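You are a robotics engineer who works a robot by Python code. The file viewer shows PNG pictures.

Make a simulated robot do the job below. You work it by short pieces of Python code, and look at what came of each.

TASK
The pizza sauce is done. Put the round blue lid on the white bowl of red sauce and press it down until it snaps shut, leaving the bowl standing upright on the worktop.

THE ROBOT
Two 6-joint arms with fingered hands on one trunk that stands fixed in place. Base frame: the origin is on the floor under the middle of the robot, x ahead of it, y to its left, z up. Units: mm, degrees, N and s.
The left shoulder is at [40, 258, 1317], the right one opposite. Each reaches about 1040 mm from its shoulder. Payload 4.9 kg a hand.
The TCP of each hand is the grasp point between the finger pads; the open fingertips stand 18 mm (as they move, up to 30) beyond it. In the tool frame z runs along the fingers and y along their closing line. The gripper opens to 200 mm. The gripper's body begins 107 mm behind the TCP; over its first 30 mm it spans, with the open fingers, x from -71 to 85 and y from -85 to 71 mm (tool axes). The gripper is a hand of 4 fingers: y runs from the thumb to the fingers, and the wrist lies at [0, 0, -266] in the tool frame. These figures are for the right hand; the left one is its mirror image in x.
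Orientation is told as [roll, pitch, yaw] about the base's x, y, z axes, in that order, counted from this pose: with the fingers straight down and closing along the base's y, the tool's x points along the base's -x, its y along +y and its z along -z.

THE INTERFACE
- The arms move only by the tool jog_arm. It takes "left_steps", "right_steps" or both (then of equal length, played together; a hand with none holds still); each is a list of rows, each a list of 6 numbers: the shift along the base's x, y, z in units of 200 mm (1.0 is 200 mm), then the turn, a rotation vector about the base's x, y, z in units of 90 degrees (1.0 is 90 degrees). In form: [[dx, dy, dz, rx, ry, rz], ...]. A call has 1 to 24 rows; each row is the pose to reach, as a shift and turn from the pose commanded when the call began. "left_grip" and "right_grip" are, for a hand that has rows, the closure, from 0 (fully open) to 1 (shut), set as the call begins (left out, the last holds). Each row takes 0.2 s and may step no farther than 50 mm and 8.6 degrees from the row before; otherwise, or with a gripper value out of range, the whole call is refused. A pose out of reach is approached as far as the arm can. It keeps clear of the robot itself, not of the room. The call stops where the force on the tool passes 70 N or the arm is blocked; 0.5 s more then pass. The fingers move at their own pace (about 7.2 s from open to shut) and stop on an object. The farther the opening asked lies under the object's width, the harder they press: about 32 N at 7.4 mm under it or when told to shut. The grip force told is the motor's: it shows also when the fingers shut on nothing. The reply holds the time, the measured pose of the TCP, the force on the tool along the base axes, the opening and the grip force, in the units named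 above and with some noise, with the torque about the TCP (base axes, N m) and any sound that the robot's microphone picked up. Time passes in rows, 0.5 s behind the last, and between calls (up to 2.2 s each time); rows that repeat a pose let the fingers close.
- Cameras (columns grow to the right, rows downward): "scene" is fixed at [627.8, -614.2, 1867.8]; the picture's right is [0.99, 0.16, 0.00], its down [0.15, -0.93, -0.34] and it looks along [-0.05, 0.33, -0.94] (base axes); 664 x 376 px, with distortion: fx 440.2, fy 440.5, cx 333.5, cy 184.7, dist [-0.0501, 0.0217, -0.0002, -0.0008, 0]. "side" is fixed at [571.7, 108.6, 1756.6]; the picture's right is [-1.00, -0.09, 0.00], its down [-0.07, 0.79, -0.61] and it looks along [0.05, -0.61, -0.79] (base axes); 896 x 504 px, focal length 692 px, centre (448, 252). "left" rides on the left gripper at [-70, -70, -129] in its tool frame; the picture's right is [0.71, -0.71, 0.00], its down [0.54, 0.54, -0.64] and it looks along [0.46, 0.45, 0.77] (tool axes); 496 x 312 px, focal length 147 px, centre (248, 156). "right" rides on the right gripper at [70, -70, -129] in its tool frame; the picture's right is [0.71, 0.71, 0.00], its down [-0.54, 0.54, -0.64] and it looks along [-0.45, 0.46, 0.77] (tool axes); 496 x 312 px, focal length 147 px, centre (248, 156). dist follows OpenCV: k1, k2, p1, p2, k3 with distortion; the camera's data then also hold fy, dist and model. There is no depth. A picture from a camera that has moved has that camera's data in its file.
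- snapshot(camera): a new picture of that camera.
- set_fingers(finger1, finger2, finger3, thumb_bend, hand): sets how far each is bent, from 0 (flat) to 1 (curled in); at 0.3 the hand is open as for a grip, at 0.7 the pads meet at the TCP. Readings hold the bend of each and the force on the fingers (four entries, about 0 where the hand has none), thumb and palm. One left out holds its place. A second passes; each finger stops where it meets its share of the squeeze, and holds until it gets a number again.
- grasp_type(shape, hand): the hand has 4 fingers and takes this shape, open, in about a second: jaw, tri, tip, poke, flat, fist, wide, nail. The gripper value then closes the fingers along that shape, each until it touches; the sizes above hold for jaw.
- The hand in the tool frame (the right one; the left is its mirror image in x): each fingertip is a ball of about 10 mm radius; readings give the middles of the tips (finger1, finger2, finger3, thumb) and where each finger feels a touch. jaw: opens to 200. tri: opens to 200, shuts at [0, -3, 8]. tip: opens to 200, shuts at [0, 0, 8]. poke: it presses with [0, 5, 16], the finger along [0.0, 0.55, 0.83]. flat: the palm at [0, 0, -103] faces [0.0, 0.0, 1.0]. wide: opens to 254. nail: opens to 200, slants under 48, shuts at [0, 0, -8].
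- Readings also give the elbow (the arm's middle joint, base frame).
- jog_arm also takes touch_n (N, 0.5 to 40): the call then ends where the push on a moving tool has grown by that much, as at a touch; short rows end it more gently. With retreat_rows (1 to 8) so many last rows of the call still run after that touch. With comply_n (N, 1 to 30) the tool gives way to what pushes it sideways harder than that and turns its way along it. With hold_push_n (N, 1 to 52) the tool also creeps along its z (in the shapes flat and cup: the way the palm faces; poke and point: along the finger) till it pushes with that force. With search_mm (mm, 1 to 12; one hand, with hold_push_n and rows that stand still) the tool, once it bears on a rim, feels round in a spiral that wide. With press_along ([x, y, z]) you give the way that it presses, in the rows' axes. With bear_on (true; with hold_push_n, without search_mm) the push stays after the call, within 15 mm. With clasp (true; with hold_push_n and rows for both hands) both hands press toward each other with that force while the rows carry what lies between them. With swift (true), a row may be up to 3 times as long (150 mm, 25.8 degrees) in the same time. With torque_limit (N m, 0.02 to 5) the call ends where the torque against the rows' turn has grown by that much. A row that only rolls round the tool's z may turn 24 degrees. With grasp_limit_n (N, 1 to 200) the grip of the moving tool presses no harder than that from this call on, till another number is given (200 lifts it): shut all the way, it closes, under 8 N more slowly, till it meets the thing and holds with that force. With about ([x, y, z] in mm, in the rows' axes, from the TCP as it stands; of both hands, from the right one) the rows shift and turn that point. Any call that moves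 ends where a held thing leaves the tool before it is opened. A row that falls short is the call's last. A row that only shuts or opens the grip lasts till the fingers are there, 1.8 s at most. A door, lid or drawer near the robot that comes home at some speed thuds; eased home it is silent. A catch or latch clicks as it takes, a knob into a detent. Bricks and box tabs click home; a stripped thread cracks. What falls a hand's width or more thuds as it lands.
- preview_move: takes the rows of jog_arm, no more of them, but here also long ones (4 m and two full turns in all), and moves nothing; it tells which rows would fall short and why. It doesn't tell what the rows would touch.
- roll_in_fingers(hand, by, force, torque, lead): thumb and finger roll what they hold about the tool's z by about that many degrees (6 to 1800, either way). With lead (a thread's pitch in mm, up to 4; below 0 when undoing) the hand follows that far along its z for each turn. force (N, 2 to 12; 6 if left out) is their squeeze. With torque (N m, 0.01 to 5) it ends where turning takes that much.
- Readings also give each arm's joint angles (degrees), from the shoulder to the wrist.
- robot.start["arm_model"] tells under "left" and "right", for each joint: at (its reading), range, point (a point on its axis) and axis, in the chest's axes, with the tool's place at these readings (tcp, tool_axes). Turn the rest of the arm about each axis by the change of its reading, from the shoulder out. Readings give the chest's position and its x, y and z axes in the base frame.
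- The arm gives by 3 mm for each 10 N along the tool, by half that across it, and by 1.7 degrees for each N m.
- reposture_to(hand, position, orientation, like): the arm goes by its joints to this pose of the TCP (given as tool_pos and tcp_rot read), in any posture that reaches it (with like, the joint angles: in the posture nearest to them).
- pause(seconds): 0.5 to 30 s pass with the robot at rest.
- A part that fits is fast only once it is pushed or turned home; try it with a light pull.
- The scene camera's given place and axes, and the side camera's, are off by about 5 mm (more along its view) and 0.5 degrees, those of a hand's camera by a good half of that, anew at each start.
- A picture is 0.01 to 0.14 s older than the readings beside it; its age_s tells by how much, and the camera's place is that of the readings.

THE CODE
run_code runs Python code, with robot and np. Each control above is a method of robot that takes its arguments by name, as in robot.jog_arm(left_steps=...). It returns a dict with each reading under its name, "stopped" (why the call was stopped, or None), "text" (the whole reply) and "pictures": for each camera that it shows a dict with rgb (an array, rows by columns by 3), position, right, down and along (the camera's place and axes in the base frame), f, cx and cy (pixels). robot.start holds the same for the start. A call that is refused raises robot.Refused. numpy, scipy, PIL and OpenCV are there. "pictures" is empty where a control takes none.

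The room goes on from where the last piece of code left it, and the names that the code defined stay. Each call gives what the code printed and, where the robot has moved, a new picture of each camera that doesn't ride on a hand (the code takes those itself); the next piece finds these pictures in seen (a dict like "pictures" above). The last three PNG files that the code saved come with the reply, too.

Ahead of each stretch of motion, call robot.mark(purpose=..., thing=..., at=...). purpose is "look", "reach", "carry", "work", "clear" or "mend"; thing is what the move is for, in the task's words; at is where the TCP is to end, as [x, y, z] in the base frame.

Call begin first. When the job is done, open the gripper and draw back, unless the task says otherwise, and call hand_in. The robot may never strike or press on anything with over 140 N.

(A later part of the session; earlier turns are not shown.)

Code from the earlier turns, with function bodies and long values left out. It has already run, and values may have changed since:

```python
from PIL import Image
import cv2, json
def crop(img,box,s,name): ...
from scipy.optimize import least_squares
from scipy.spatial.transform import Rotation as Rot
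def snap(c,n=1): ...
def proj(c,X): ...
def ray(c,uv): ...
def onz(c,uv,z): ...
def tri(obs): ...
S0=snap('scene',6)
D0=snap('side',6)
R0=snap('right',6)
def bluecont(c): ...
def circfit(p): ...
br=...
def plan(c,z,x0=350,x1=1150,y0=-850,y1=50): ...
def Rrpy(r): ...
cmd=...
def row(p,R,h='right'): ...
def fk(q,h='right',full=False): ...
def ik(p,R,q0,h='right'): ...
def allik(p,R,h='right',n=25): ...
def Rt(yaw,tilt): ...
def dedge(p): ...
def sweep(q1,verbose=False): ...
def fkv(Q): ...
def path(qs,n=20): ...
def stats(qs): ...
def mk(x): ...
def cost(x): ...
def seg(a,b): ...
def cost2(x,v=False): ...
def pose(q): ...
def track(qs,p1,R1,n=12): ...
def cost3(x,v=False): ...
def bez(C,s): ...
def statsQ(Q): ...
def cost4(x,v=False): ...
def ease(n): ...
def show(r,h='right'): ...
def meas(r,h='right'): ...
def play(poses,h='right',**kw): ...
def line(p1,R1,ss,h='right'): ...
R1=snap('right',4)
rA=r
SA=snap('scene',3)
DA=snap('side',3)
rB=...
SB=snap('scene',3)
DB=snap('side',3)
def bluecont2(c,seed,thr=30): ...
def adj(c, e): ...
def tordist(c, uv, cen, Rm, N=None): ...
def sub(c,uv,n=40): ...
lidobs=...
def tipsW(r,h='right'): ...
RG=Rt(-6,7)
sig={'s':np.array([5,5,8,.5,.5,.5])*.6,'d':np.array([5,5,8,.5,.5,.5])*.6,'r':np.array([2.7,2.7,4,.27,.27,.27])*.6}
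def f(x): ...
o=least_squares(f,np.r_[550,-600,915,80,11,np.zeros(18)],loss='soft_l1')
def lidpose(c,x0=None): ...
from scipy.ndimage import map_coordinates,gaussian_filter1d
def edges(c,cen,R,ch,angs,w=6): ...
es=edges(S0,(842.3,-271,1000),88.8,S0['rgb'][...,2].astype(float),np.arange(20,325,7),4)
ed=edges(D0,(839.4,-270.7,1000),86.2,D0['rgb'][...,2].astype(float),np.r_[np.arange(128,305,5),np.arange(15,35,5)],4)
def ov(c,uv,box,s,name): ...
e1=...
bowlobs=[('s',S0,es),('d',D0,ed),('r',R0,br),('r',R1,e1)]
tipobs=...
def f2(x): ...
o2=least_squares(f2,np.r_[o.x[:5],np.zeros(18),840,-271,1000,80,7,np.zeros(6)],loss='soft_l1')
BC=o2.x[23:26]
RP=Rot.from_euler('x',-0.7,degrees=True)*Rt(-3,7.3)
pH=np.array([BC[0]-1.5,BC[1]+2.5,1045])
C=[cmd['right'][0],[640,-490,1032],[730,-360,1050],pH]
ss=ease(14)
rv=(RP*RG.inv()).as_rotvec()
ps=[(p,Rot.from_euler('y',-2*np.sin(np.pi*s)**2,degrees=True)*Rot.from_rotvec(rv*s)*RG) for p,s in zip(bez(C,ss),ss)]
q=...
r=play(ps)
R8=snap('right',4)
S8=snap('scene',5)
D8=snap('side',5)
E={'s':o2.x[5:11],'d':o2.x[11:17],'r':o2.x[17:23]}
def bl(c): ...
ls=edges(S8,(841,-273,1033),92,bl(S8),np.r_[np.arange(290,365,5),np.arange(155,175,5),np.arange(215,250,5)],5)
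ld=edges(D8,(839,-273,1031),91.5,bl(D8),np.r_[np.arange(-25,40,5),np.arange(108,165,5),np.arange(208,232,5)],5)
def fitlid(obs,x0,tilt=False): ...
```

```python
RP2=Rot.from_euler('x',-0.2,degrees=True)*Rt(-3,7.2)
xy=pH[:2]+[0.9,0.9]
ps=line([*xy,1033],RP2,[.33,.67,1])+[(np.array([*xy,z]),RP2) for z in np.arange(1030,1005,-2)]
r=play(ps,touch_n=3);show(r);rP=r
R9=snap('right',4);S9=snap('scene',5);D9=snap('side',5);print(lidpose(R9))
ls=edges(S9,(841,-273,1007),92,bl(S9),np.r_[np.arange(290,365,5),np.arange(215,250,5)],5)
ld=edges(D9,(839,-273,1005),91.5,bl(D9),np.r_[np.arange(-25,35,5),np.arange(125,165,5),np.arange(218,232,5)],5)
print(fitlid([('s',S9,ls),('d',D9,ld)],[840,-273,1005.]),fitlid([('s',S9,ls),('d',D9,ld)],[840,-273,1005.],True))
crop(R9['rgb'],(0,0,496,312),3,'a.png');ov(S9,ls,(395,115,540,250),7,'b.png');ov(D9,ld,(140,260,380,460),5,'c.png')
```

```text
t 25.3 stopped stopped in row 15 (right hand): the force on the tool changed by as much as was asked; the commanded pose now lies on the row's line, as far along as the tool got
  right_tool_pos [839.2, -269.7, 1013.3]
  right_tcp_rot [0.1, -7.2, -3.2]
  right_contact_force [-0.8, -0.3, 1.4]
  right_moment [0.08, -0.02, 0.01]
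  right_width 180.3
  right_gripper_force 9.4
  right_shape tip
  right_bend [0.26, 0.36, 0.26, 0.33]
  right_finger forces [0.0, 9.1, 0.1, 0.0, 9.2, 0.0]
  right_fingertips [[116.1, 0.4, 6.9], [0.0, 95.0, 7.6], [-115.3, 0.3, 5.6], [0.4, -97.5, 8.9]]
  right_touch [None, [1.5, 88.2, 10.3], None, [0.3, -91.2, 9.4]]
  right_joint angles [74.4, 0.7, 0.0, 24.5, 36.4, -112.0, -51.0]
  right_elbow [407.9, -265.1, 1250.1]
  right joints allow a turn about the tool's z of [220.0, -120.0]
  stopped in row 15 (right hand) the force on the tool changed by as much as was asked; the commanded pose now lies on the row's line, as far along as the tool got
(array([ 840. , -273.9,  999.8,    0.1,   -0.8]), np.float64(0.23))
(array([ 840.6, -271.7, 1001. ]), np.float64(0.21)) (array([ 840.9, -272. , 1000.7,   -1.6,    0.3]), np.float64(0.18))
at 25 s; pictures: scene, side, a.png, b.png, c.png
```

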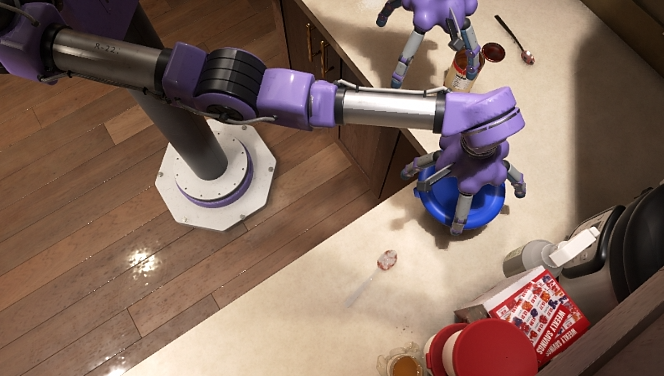

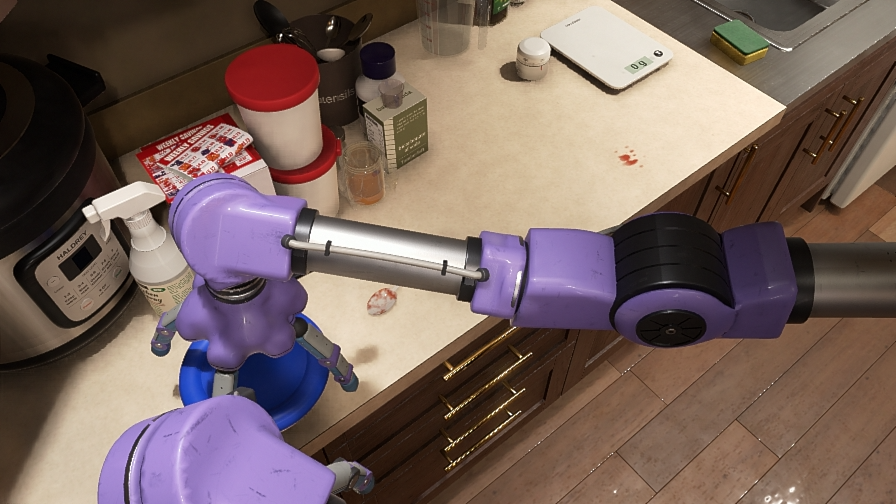

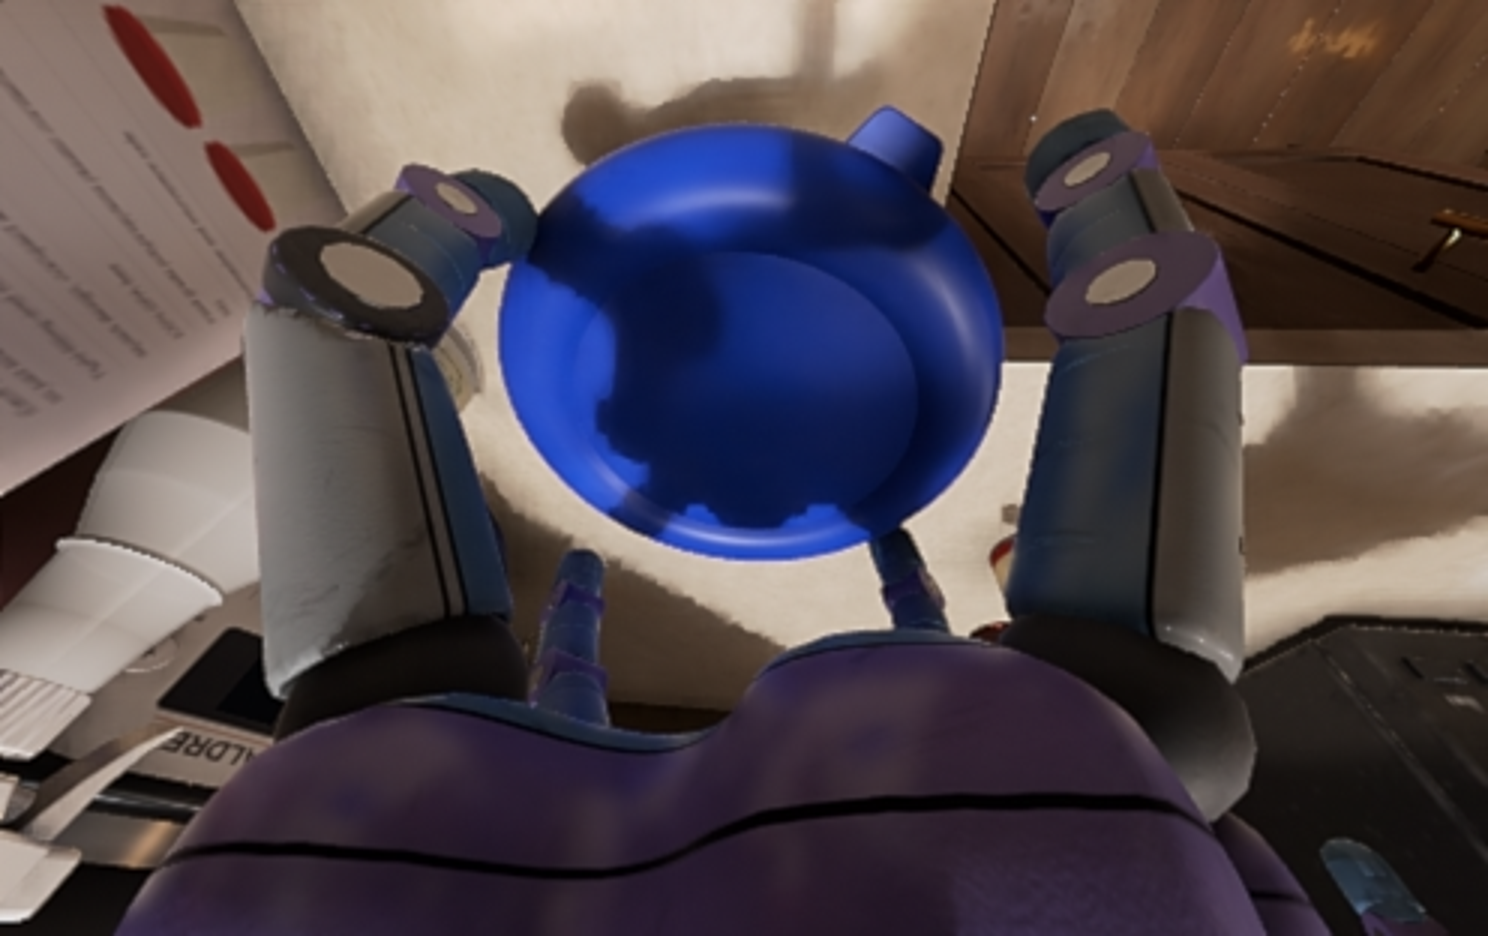

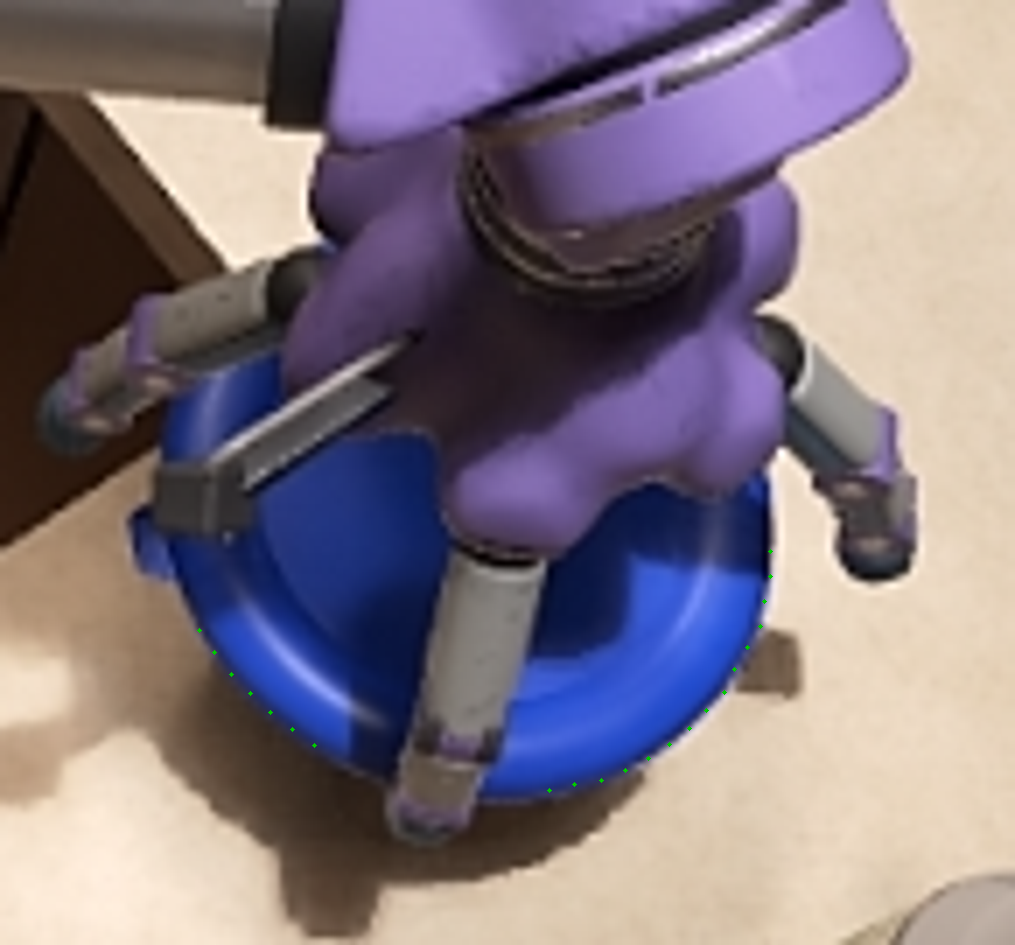

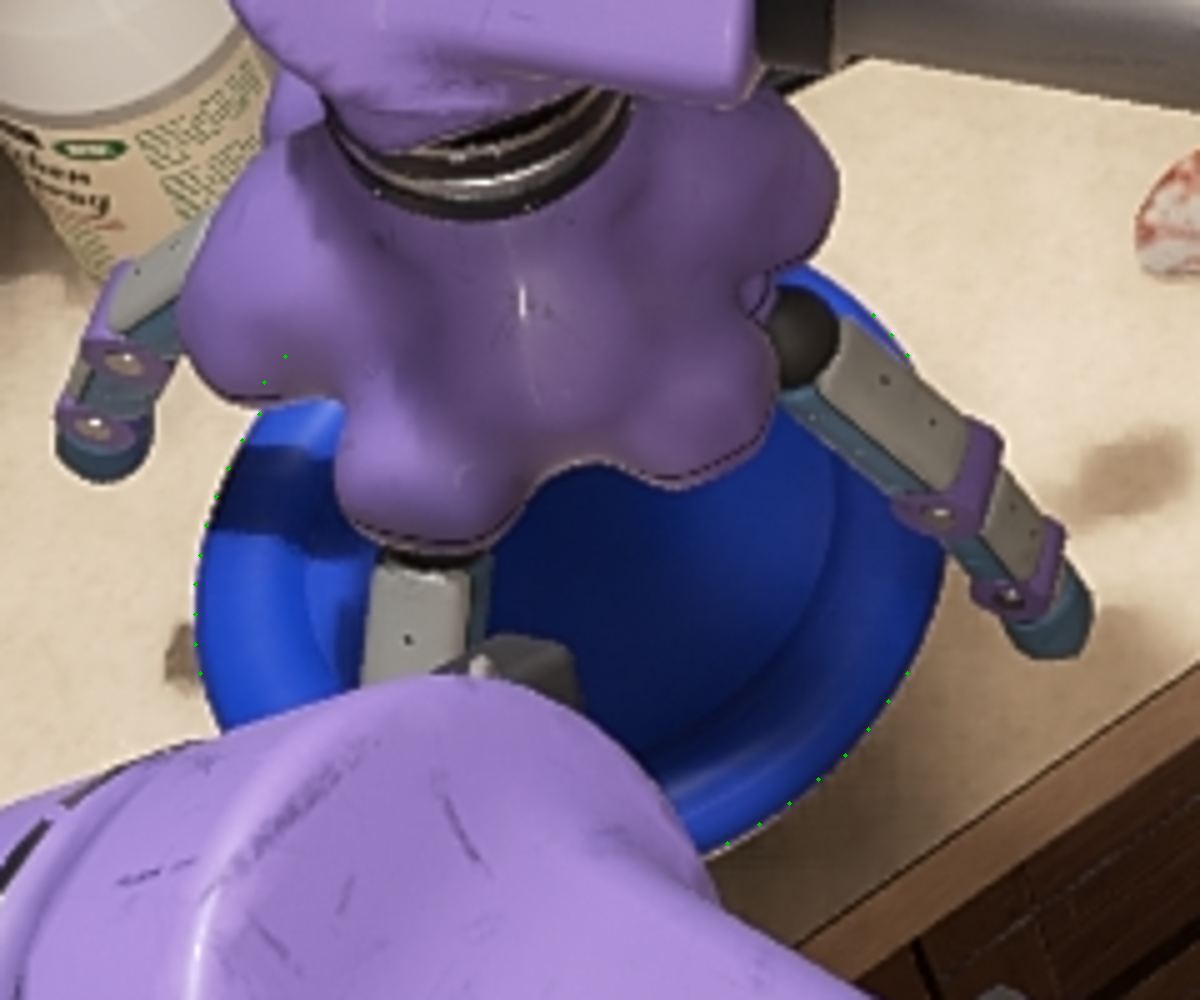

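```python
cmd['right']=[np.array([*xy,1013.0]),RP2]
robot.mark(purpose='clear',thing='round blue lid',at=[*xy,1062])
r=play(line([*xy,1062],RP2,[0,0,.15,.5,.85,1]),right_grip=0.0,grasp_limit_n=200);show(r)
R10=snap('right',6);S10=snap('scene',5);D10=snap('side',5);r10=r
cmdsave=cmd['right'][0].copy()
crop(R10['rgb'],(0,0,496,312),3,'a.png')
def fit2(S,D,z=1002):
    ls=edges(S,(841,-273,z+2),92,bl(S),np.r_[np.arange(290,365,5),np.arange(215,250,5)],5)
    ld=edges(D,(839,-273,z),91.5,bl(D),np.r_[np.arange(-5,35,5),np.arange(125,165,5)],5)
    return fitlid([('s',S,ls),('d',D,ld)],[840,-273,z*1.]),fitlid([('s',S,ls),('d',D,ld)],[840,-273,z*1.],True)
ft=fit2(S10,D10);print(ft)
if abs(ft[0][0][2]-1001)<5:
    robot.mark(purpose='work',thing='round blue lid',at=[*xy,1005])
    r=robot.grasp_type(shape='fist',hand='right');show(r)
    R11=snap('right',3);crop(R11['rgb'],(0,0,496,312),3,'b.png')
```

```text
t 27.6 stopped None
  right_tool_pos [839.2, -269.0, 1062.2]
  right_tcp_rot [-0.2, -7.1, -3.2]
  right_contact_force [1.0, -1.1, -0.4]
  right_moment [-0.03, 0.0, -0.01]
  right_width 199.3
  right_gripper_force 0.1
  right_shape tip
  right_bend [0.0, 0.3, 0.0, 0.3]
  right_finger forces [0.0, 0.1, 0.1, 0.1, 0.1, 0.1]
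  right_fingertips [[146.9, 0.1, -13.2], [-0.3, 110.2, 8.4], [-145.7, 0.1, -13.1], [-0.4, -109.0, 8.6]]
  right_joint angles [77.3, 0.7, 0.0, 25.9, 39.6, -118.3, -47.5]
  right_elbow [411.1, -259.4, 1268.6]
  right joints allow a turn about the tool's z of [220.0, -120.0]
((array([ 840.7, -271.8, 1000.4]), np.float64(0.21)), (array([ 840.8, -272.2, 1000.7,   -1.4,    0.4]), np.float64(0.16)))
t 29.2 stopped None
  right_tool_pos [839.2, -268.8, 1062.2]
  right_tcp_rot [-0.2, -7.1, -3.2]
  right_contact_force [0.4, -0.2, -0.3]
  right_moment [-0.02, 0.0, 0.0]
  right_width 0.1
  right_gripper_force 0.1
  right_shape fist
  right_bend [0.75, 0.76, 0.75, 0.97]
  right_finger forces [0.0, 0.0, 0.0, 0.0, 0.0, 0.1]
  right_fingertips [[6.2, -9.9, -5.4], [-0.4, 0.9, -4.7], [-5.7, -11.7, -6.1], [0.3, -0.9, -21.7]]
  right_joint angles [77.4, 0.6, 0.0, 25.9, 39.6, -118.3, -47.5]
  right_elbow [411.1, -259.4, 1268.6]
at 29 s; pictures: scene, side, a.png, b.png
```

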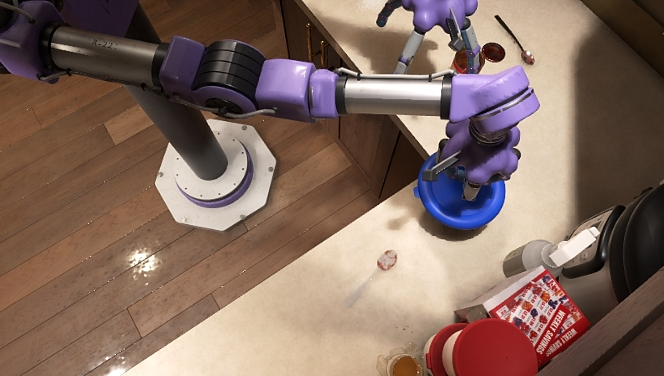

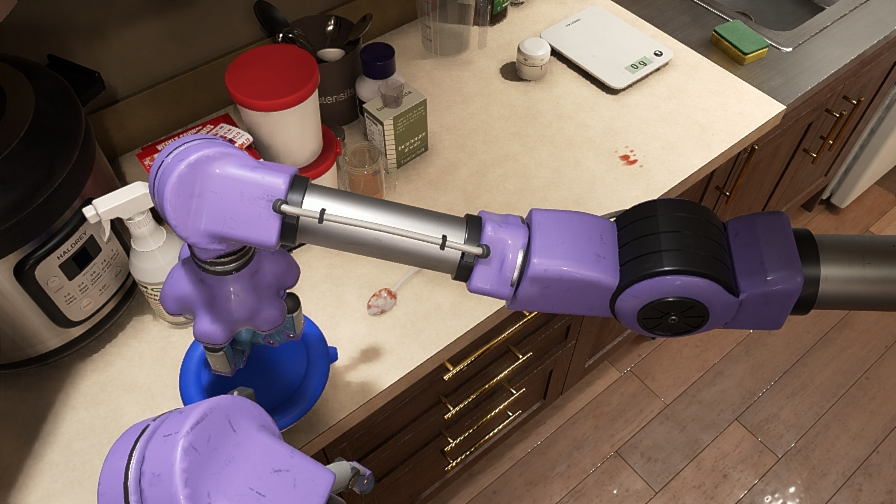

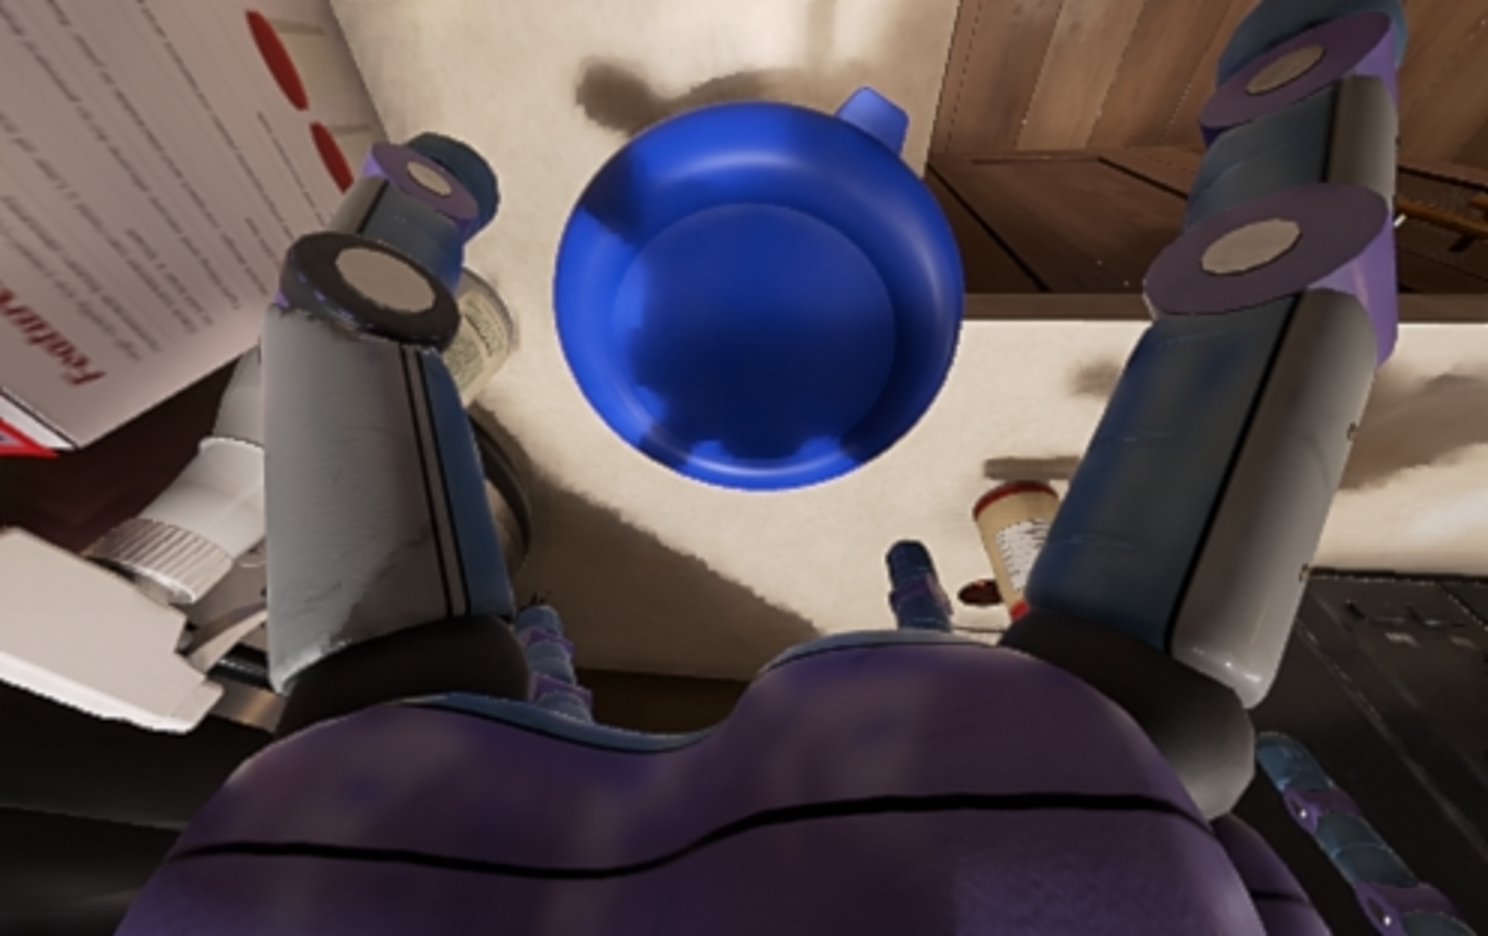

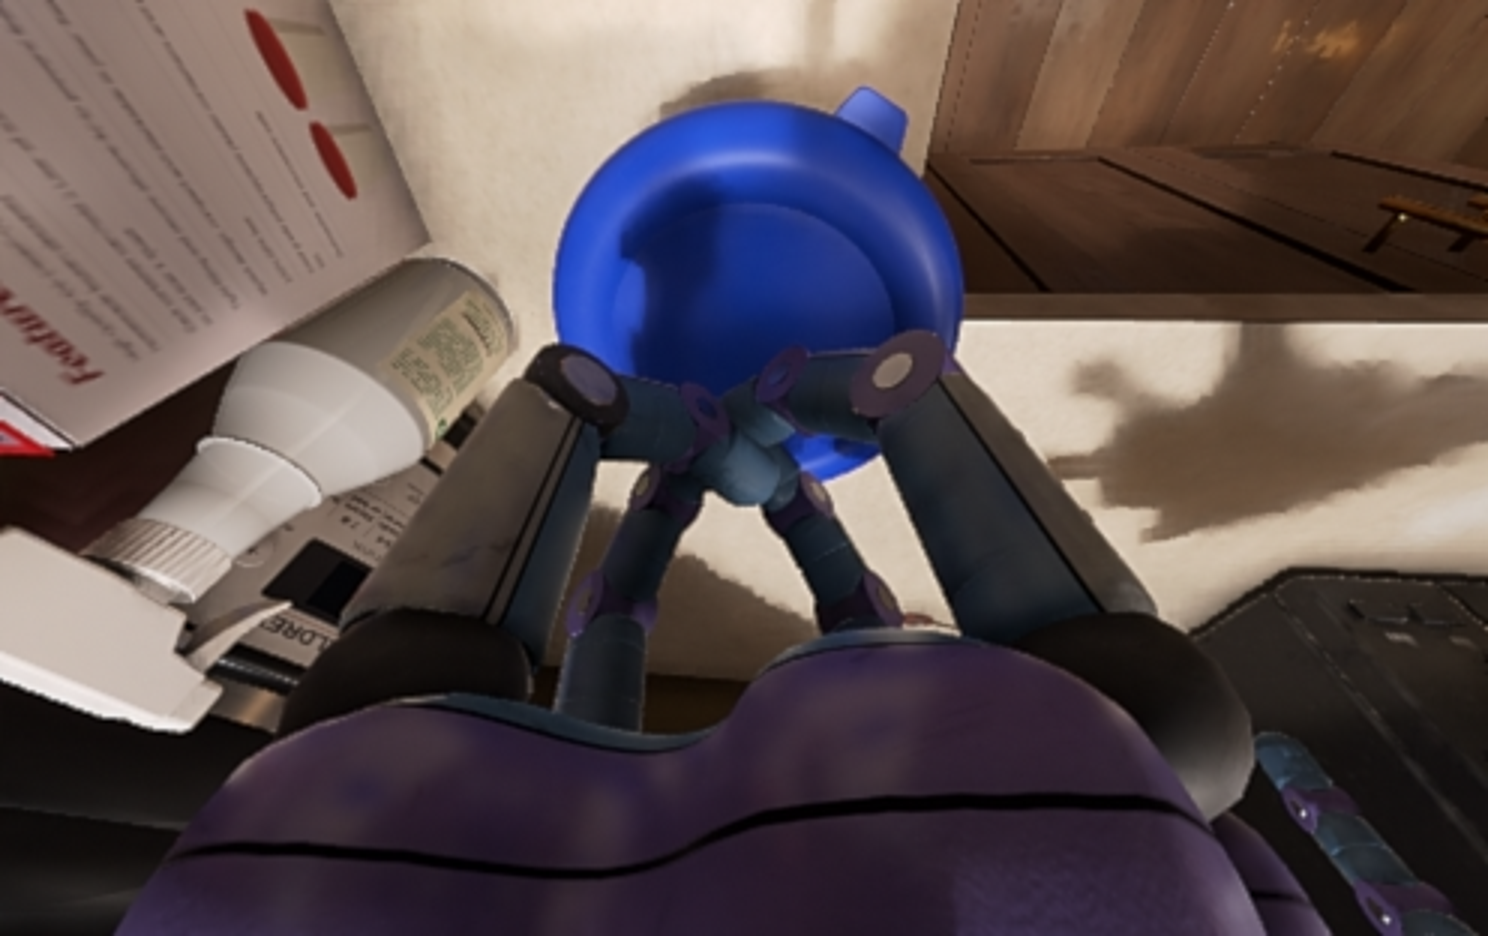

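```python
RF=Rt(-3,8.3);fxy=[841,-267]
r=play(line([*fxy,1024],RF,ease(3)))
r=play([(np.array([*fxy,z]),RF) for z in np.arange(1021,990,-3.)],touch_n=4);show(r);rC=r
if r['stopped']:
    r=robot.jog_arm(right_steps=[[0]*6]*8,hold_push_n=40,press_along=[0,0,-1]);show(r);print(r['text'][-400:])
R12=snap('right',4);S12=snap('scene',5);D12=snap('side',5);print(fit2(S12,D12,999))
crop(R12['rgb'],(0,0,496,312),3,'a.png');crop(D12['rgb'],(140,260,380,460),5,'c.png')
```

```text
t 32.8 stopped stopped in row 10 (right hand): the force on the tool changed by as much as was asked; the commanded pose now lies on the row's line, as far along as the tool got
  right_tool_pos [840.7, -266.9, 1002.9]
  right_tcp_rot [0.1, -8.1, -3.3]
  right_contact_force [0.1, -1.0, 0.0]
  right_moment [0.0, 0.02, -0.01]
  right_width 0.1
  right_gripper_force 0.0
  right_shape fist
  right_bend [0.78, 0.8, 0.78, 1.0]
  right_finger forces [0.2, 0.1, 0.0, 0.0, 0.0, 0.1]
  right_fingertips [[6.4, -11.9, -17.8], [-2.7, 0.1, -16.4], [-8.4, -13.4, -18.1], [0.2, -3.3, -34.6]]
  right_joint angles [72.4, 0.6, 0.0, 26.5, 35.8, -110.7, -51.5]
  right_elbow [404.0, -261.2, 1231.9]
  right joints allow a turn about the tool's z of [220.0, -120.0]
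  heard snap
  stopped in row 10 (right hand) the force on the tool changed by as much as was asked; the commanded pose now lies on the row's line, as far along as the tool got
t 34.9 stopped None
  right_tool_pos [838.6, -269.2, 997.4]
  right_tcp_rot [-0.6, -7.0, -3.1]
  right_contact_force [-1.7, -2.7, 37.3]
  right_mean force [-1.04, -2.49, 27.88]
  right_moment [-0.25, 1.35, 0.1]
  right_width 0.1
  right_gripper_force 0.1
  right_shape fist
  right_bend [0.79, 0.8, 0.78, 1.0]
  right_finger forces [37.9, 0.0, 0.1, 0.1, 0.1, 0.1]
  right_fingertips [[6.2, -10.3, -20.8], [-4.3, 1.0, -20.3], [-9.3, -11.7, -20.6], [0.1, -4.0, -38.2]]
  right_touch [[33.4, -10.3, -11.6], None, None, None]
  right_joint angles [75.3, 0.5, 0.0, 20.2, 33.6, -107.6, -53.2]
  right_elbow [408.4, -261.9, 1254.4]
  right joints allow a turn about the tool's z of [220.0, -110.0]
0.3, -20.8], [-4.3, 1.0, -20.3], [-9.3, -11.7, -20.6], [0.1, -4.0, -38.2]]
right_touch: [[33.4, -10.3, -11.6], -, -, -]
right_joint angles: [75.3, 0.5, 0.0, 20.2, 33.6, -107.6, -53.2]
right_elbow: [408.4, -261.9, 1254.4]
right joints allow a turn about the tool's z of: [220.0, -110.0]
chest position: [-1.3, -0.5, 1316.2]
chest axes: [[1.0, 0.0, 0.0015], [0.0, 1.0, -0.0004], [-0.0015, 0.0004, 1.0]]
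((array([ 839.3, -271.3,  999.3]), np.float64(0.27)), (array([ 838.7, -272.3, 1001.2,   -2.2,   -0.9]), np.float64(0.11)))
at 35 s; pictures: scene, side, a.png, c.png
```

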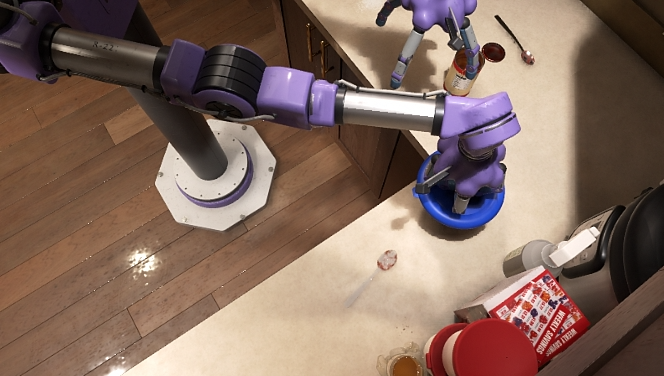

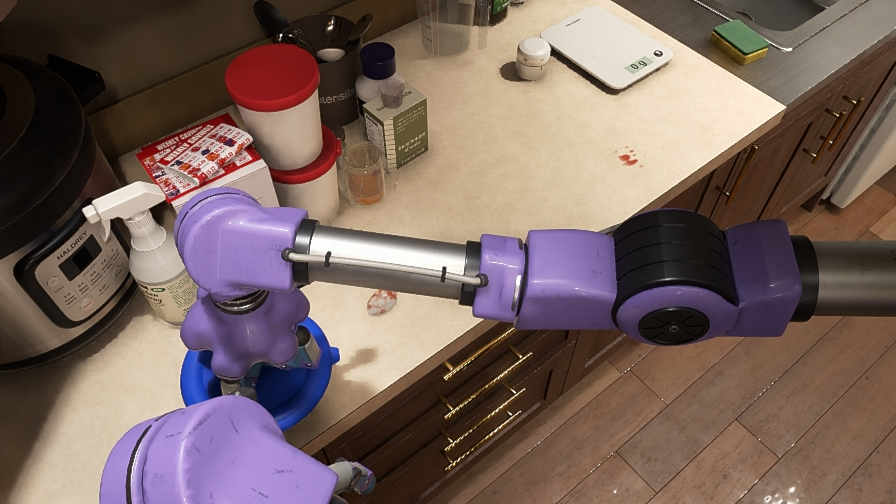

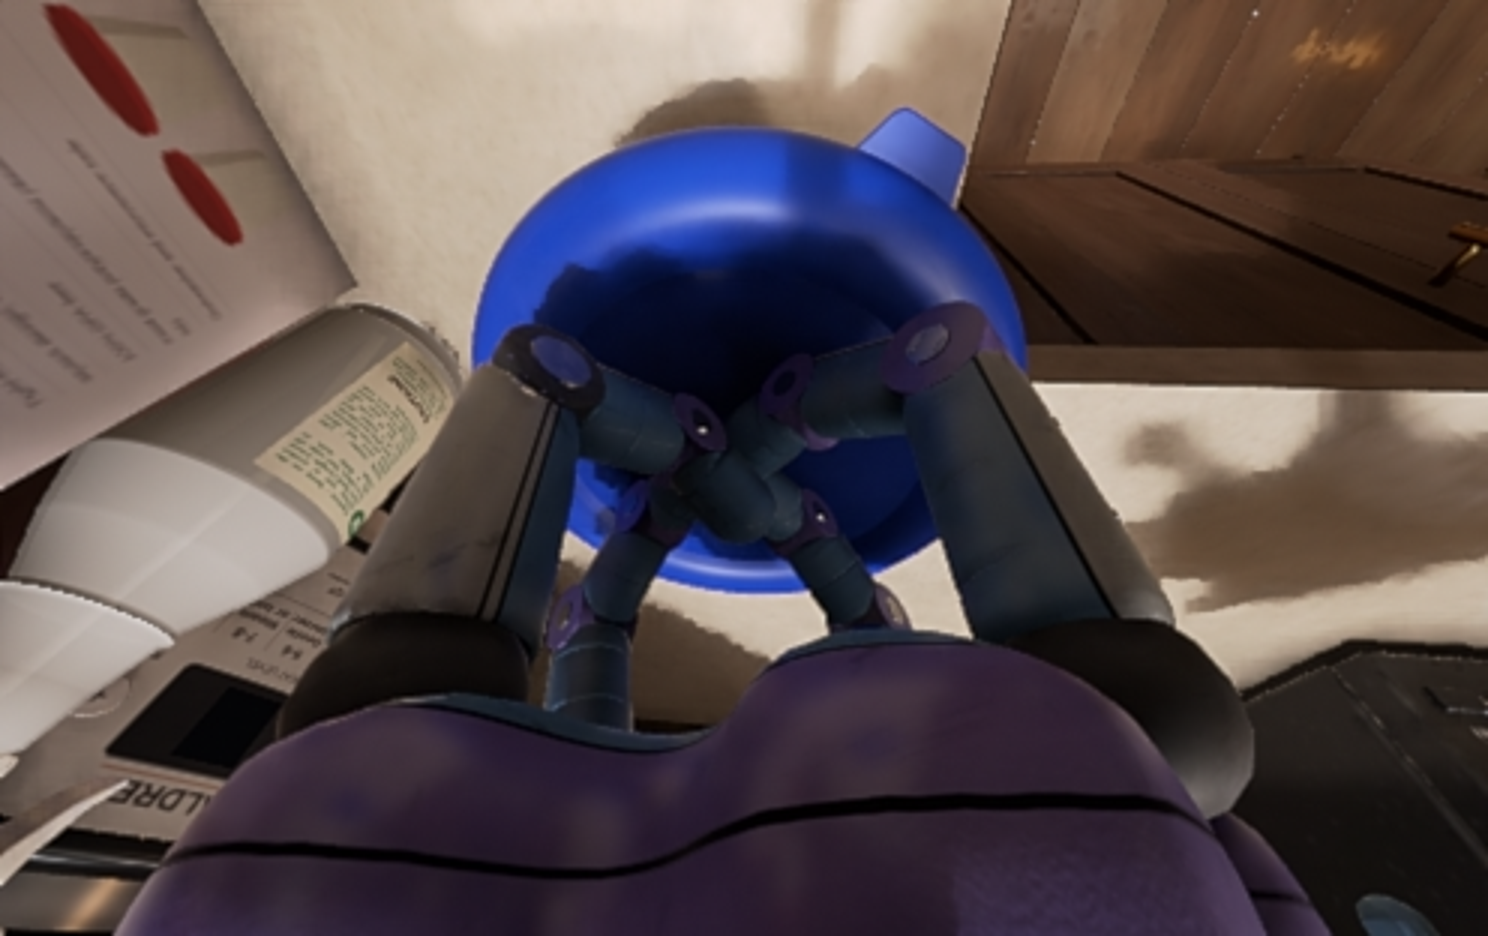

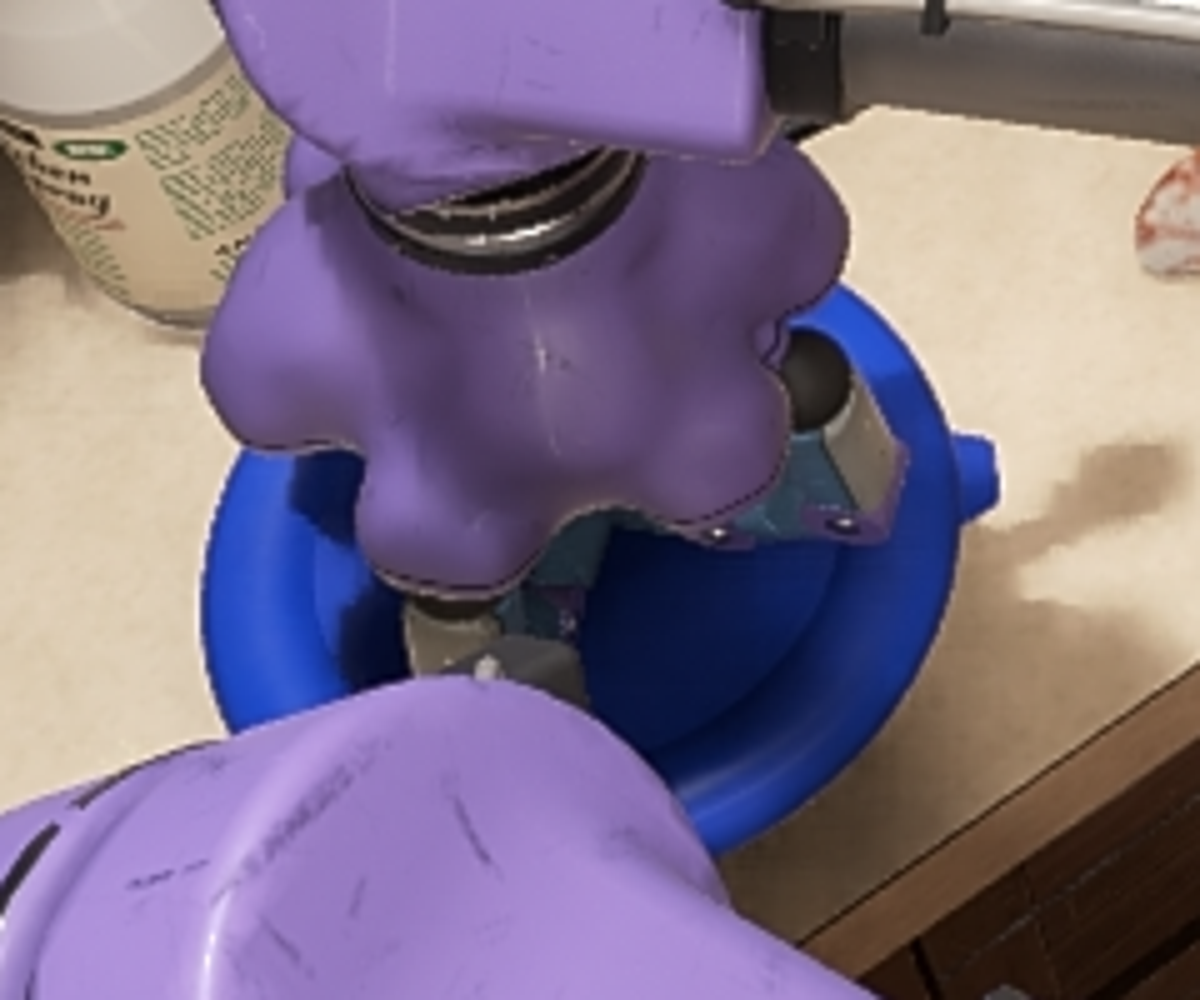

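```python
print(rC['text'][-500:])
S13=snap('scene',8);D13=snap('side',8);R13=snap('right',6);L13=snap('left',4)
def rad(c,k,angs,z=1000):
    c2=adj(c,E[k]);uv=edges(c2,(840,-272,z),91.5,bl(c),angs,6);P=onz(c2,uv,z);return np.hypot(P[:,0]-840,P[:,1]+272).round(1)
ad=np.r_[np.arange(-15,40,10),np.arange(115,190,10),np.arange(210,240,10)];as_=np.r_[np.arange(215,365,10)]
print(ad)
for D in [D9,D10,D12,D13]: print(rad(D,'d',ad))
print(as_)
for S in [S9,S10,S12,S13]: print(rad(S,'s',as_))
crop(np.hstack([D10['rgb'][290:450,160:360],D13['rgb'][290:450,160:360]]),(0,0,400,160),4,'a.png')
crop(np.hstack([S10['rgb'][130:250,400:530],S13['rgb'][130:250,400:530]]),(0,0,260,120),6,'b.png')
```

```text
-2.7, 0.1, -16.4], [-8.4, -13.4, -18.1], [0.2, -3.3, -34.6]]
right_joint angles: [72.4, 0.6, 0.0, 26.5, 35.8, -110.7, -51.5]
right_elbow: [404.0, -261.2, 1231.9]
right joints allow a turn about the tool's z of: [220.0, -120.0]
chest position: [0.6, 0.2, 1316.9]
chest axes: [[1.0, 0.0, 0.0], [0.0, 1.0, 0.0], [0.0, 0.0, 1.0]]
heard: snap
stopped in row 10 (right hand): the force on the tool changed by as much as was asked; the commanded pose now lies on the row's line, as far along as the tool got
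[-15  -5   5  15  25  35 115 125 135 145 155 165 175 185 210 220 230]
[93.2 92.7 92.1 91.6 91.4 91.3 91.1 91.  91.  91.  90.7 90.6 90.5 86.9 93.4 90.5 90.3]
[93.2 92.6 91.8 91.6 91.3 91.3 88.9 91.  91.  91.1 90.9 90.5 90.5 90.  86.5 92.4 87.9]
[89.  91.6 90.5 90.4 89.8 89.7 91.2 92.5 93.1 93.1 93.2 92.9 92.9 92.4 91.7 91.5 91.7]
[86.3 91.6 90.5 90.4 89.8 89.7 91.3 92.6 93.1 93.1 93.2 92.9 92.9 92.4 91.7 91.5 91.7]
[215 225 235 245 255 265 275 285 295 305 315 325 335 345 355]
[90.7 90.3 90.2 90.2 90.2 86.6 86.3 91.  90.2 92.  92.4 92.4 91.8 93.4 92.7]
[90.7 90.5 90.7 90.5 90.2 89.4 88.9 95.6 90.3 91.9 92.4 92.4 92.2 92.8 92.7]
[92.8 92.1 91.8 90.6 90.3 89.4 89.8 89.1 89.8 90.5 90.9 91.  91.  91.5 91.1]
[92.8 92.1 91.7 90.9 90.3 89.3 90.2 89.1 89.7 90.5 90.9 91.  91.  91.5 91.1]
at 35 s; pictures: a.png, b.png
```

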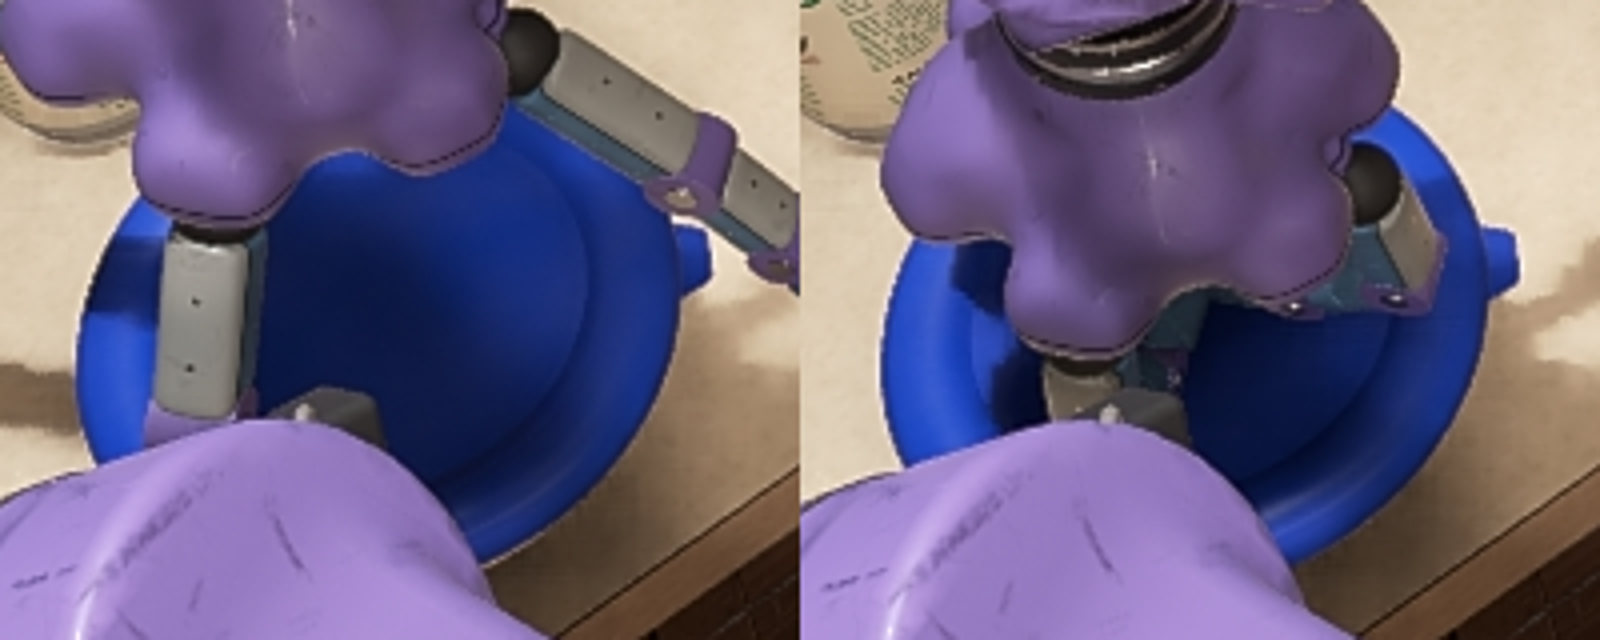

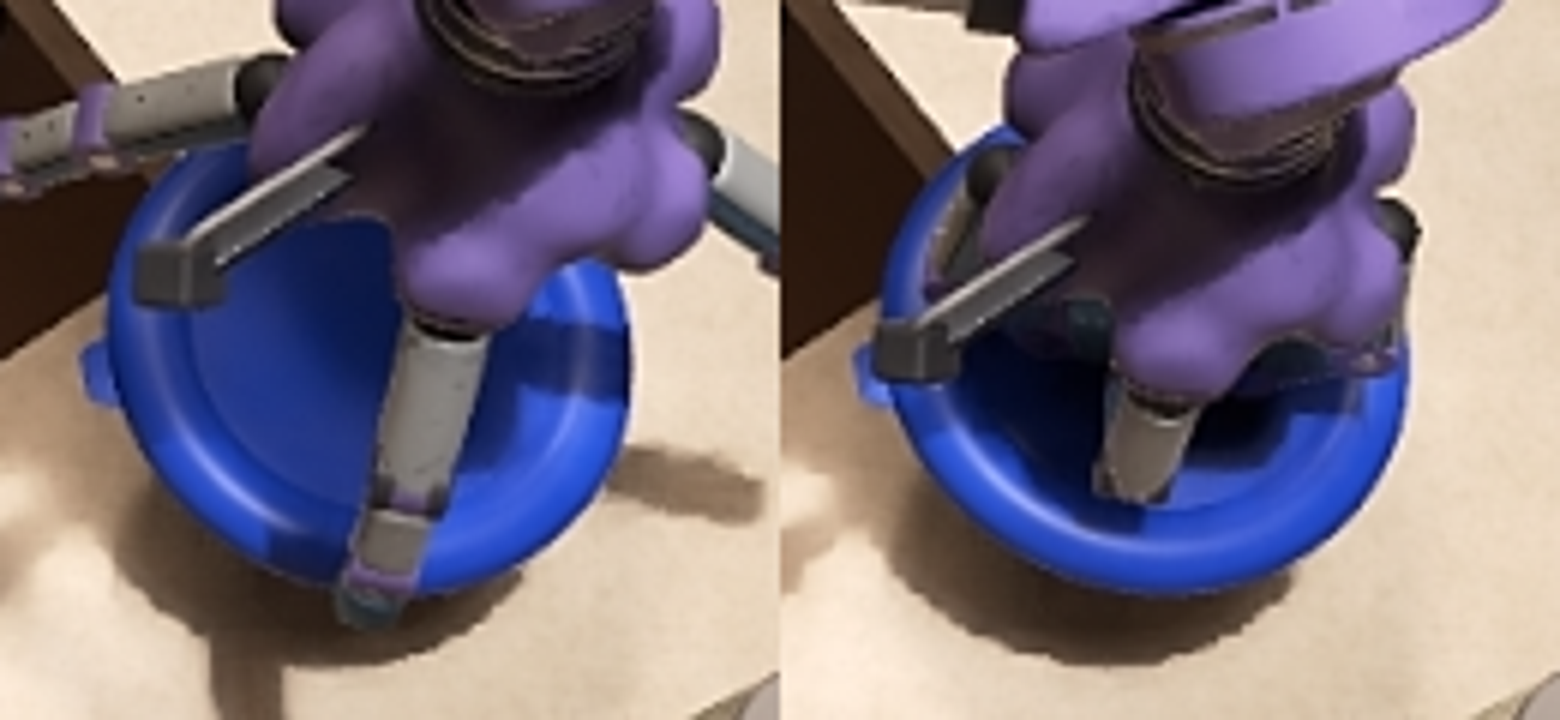

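```python
print(robot.preview_move(right_steps=[[0]*6])['text'])
print(tipsW(r).round())
```

```text
every row is in reach
right fingertips at the last pose, as now bent (base frame): [[832.0, -277.0, 993.0], [843.0, -265.0, 993.0], [847.0, -279.0, 995.0], [836.0, -271.0, 1011.0]]
[[ 829. -279. 1017.]
 [ 840. -268. 1018.]
 [ 845. -281. 1019.]
 [ 834. -273. 1035.]]
at 35 s; pictures: scene, side
```

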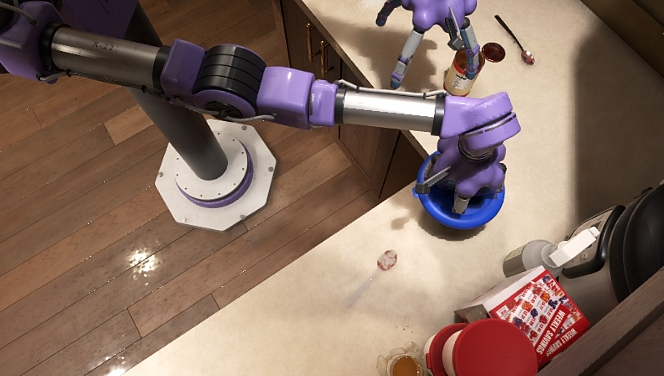

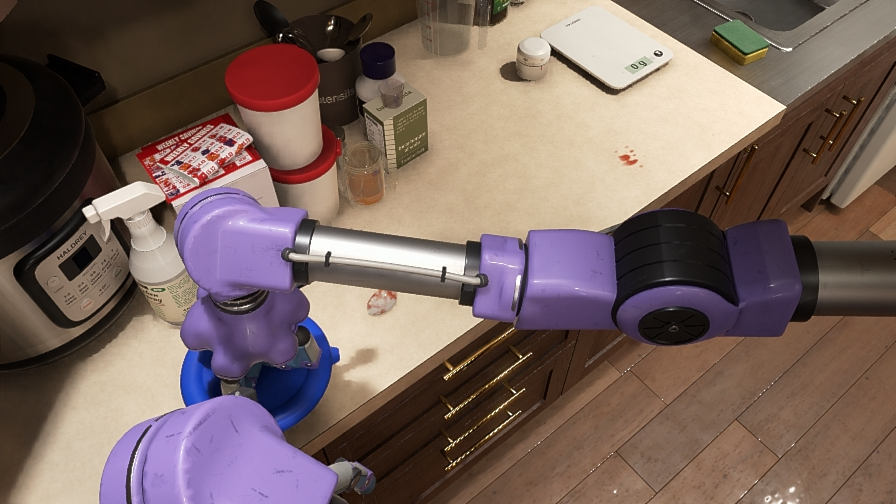

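```python
cmd['right']=[np.array([841,-267,973.5]),RF]
robot.mark(purpose='clear',thing='round blue lid',at=[*xy,1062])
ps=[(np.array([841,-267,z]),RF) for z in [983,996,1012]]
sv=cmd['right'];cmd['right']=[ps[-1][0],RF];ps+=line([*xy,1062],RP2,[.45,.82,1]);cmd['right']=sv
r=play(ps);show(r)
r=robot.grasp_type(shape='tip',hand='right');show(r);r14=r
R14=snap('right',6);S14=snap('scene',5);D14=snap('side',5)
print(fit2(S14,D14,999))
for D in [D10,D13,D14]: print(rad(D,'d',ad))
for S in [S10,S13,S14]: print(rad(S,'s',as_))
crop(np.hstack([R10['rgb'][20:175,175:330],R14['rgb'][20:175,175:330]]),(0,0,310,155),5,'a.png')
crop(np.hstack([D10['rgb'][290:450,160:360],D14['rgb'][290:450,160:360]]),(0,0,400,160),4,'b.png')
```

```text
t 36.6 stopped None
  right_tool_pos [839.8, -269.8, 1059.8]
  right_tcp_rot [-0.1, -7.3, -3.0]
  right_contact_force [-0.9, 0.1, -0.6]
  right_moment [-0.01, -0.01, 0.01]
  right_width 0.1
  right_gripper_force 0.0
  right_shape fist
  right_bend [0.79, 0.8, 0.79, 1.0]
  right_finger forces [0.1, 0.0, 0.1, 0.0, 0.0, 0.0]
  right_fingertips [[5.8, -9.2, -21.5], [-3.1, 3.7, -20.6], [-7.5, -9.6, -21.1], [-0.1, -2.2, -38.8]]
  right_joint angles [77.1, 0.6, 0.0, 26.1, 39.4, -117.9, -47.9]
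  right_elbow [408.8, -259.4, 1265.2]
  right joints allow a turn about the tool's z of [220.0, -120.0]
t 37.5 stopped None
  right_tool_pos [839.8, -268.3, 1062.6]
  right_tcp_rot [-0.1, -7.3, -3.0]
  right_contact_force [-0.5, 0.5, -0.1]
  right_moment [-0.02, 0.01, 0.02]
  right_width 198.2
  right_gripper_force 0.0
  right_shape tip
  right_bend [0.16, 0.33, 0.18, 0.27]
  right_finger forces [0.0, 0.0, 0.1, 0.0, 0.1, 0.1]
  right_fingertips [[130.7, -3.1, -0.2], [4.6, 100.6, 13.8], [-126.6, -4.1, 1.1], [0.5, -103.0, 6.8]]
  right_joint angles [77.3, 0.6, 0.0, 25.8, 39.4, -117.8, -48.0]
  right_elbow [411.9, -261.9, 1265.4]
((array([ 840.1, -272. , 1000. ]), np.float64(0.16)), (array([ 840. , -272.6, 1000.7,   -1.9,    0.2]), np.float64(0.13)))
[93.2 92.6 91.8 91.6 91.3 91.3 88.9 91.  91.  91.1 90.9 90.5 90.5 90.  86.5 92.4 87.9]
[86.3 91.6 90.5 90.4 89.8 89.7 91.3 92.6 93.1 93.1 93.2 92.9 92.9 92.4 91.7 91.5 91.7]
[92.1 91.6 91.4 90.5 90.8 90.6 96.2 91.5 91.6 91.7 91.5 91.3 91.3 91.1 94.7 85.8 93.6]
[90.7 90.5 90.7 90.5 90.2 89.4 88.9 95.6 90.3 91.9 92.4 92.4 92.2 92.8 92.7]
[92.8 92.1 91.7 90.9 90.3 89.3 90.2 89.1 89.7 90.5 90.9 91.  91.  91.5 91.1]
[91.2 91.4 91.  90.7 90.2 89.7 93.6 91.2 90.4 91.7 91.8 92.2 91.7 92.1 92.3]
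at 38 s; pictures: scene, side, a.png, b.png
```

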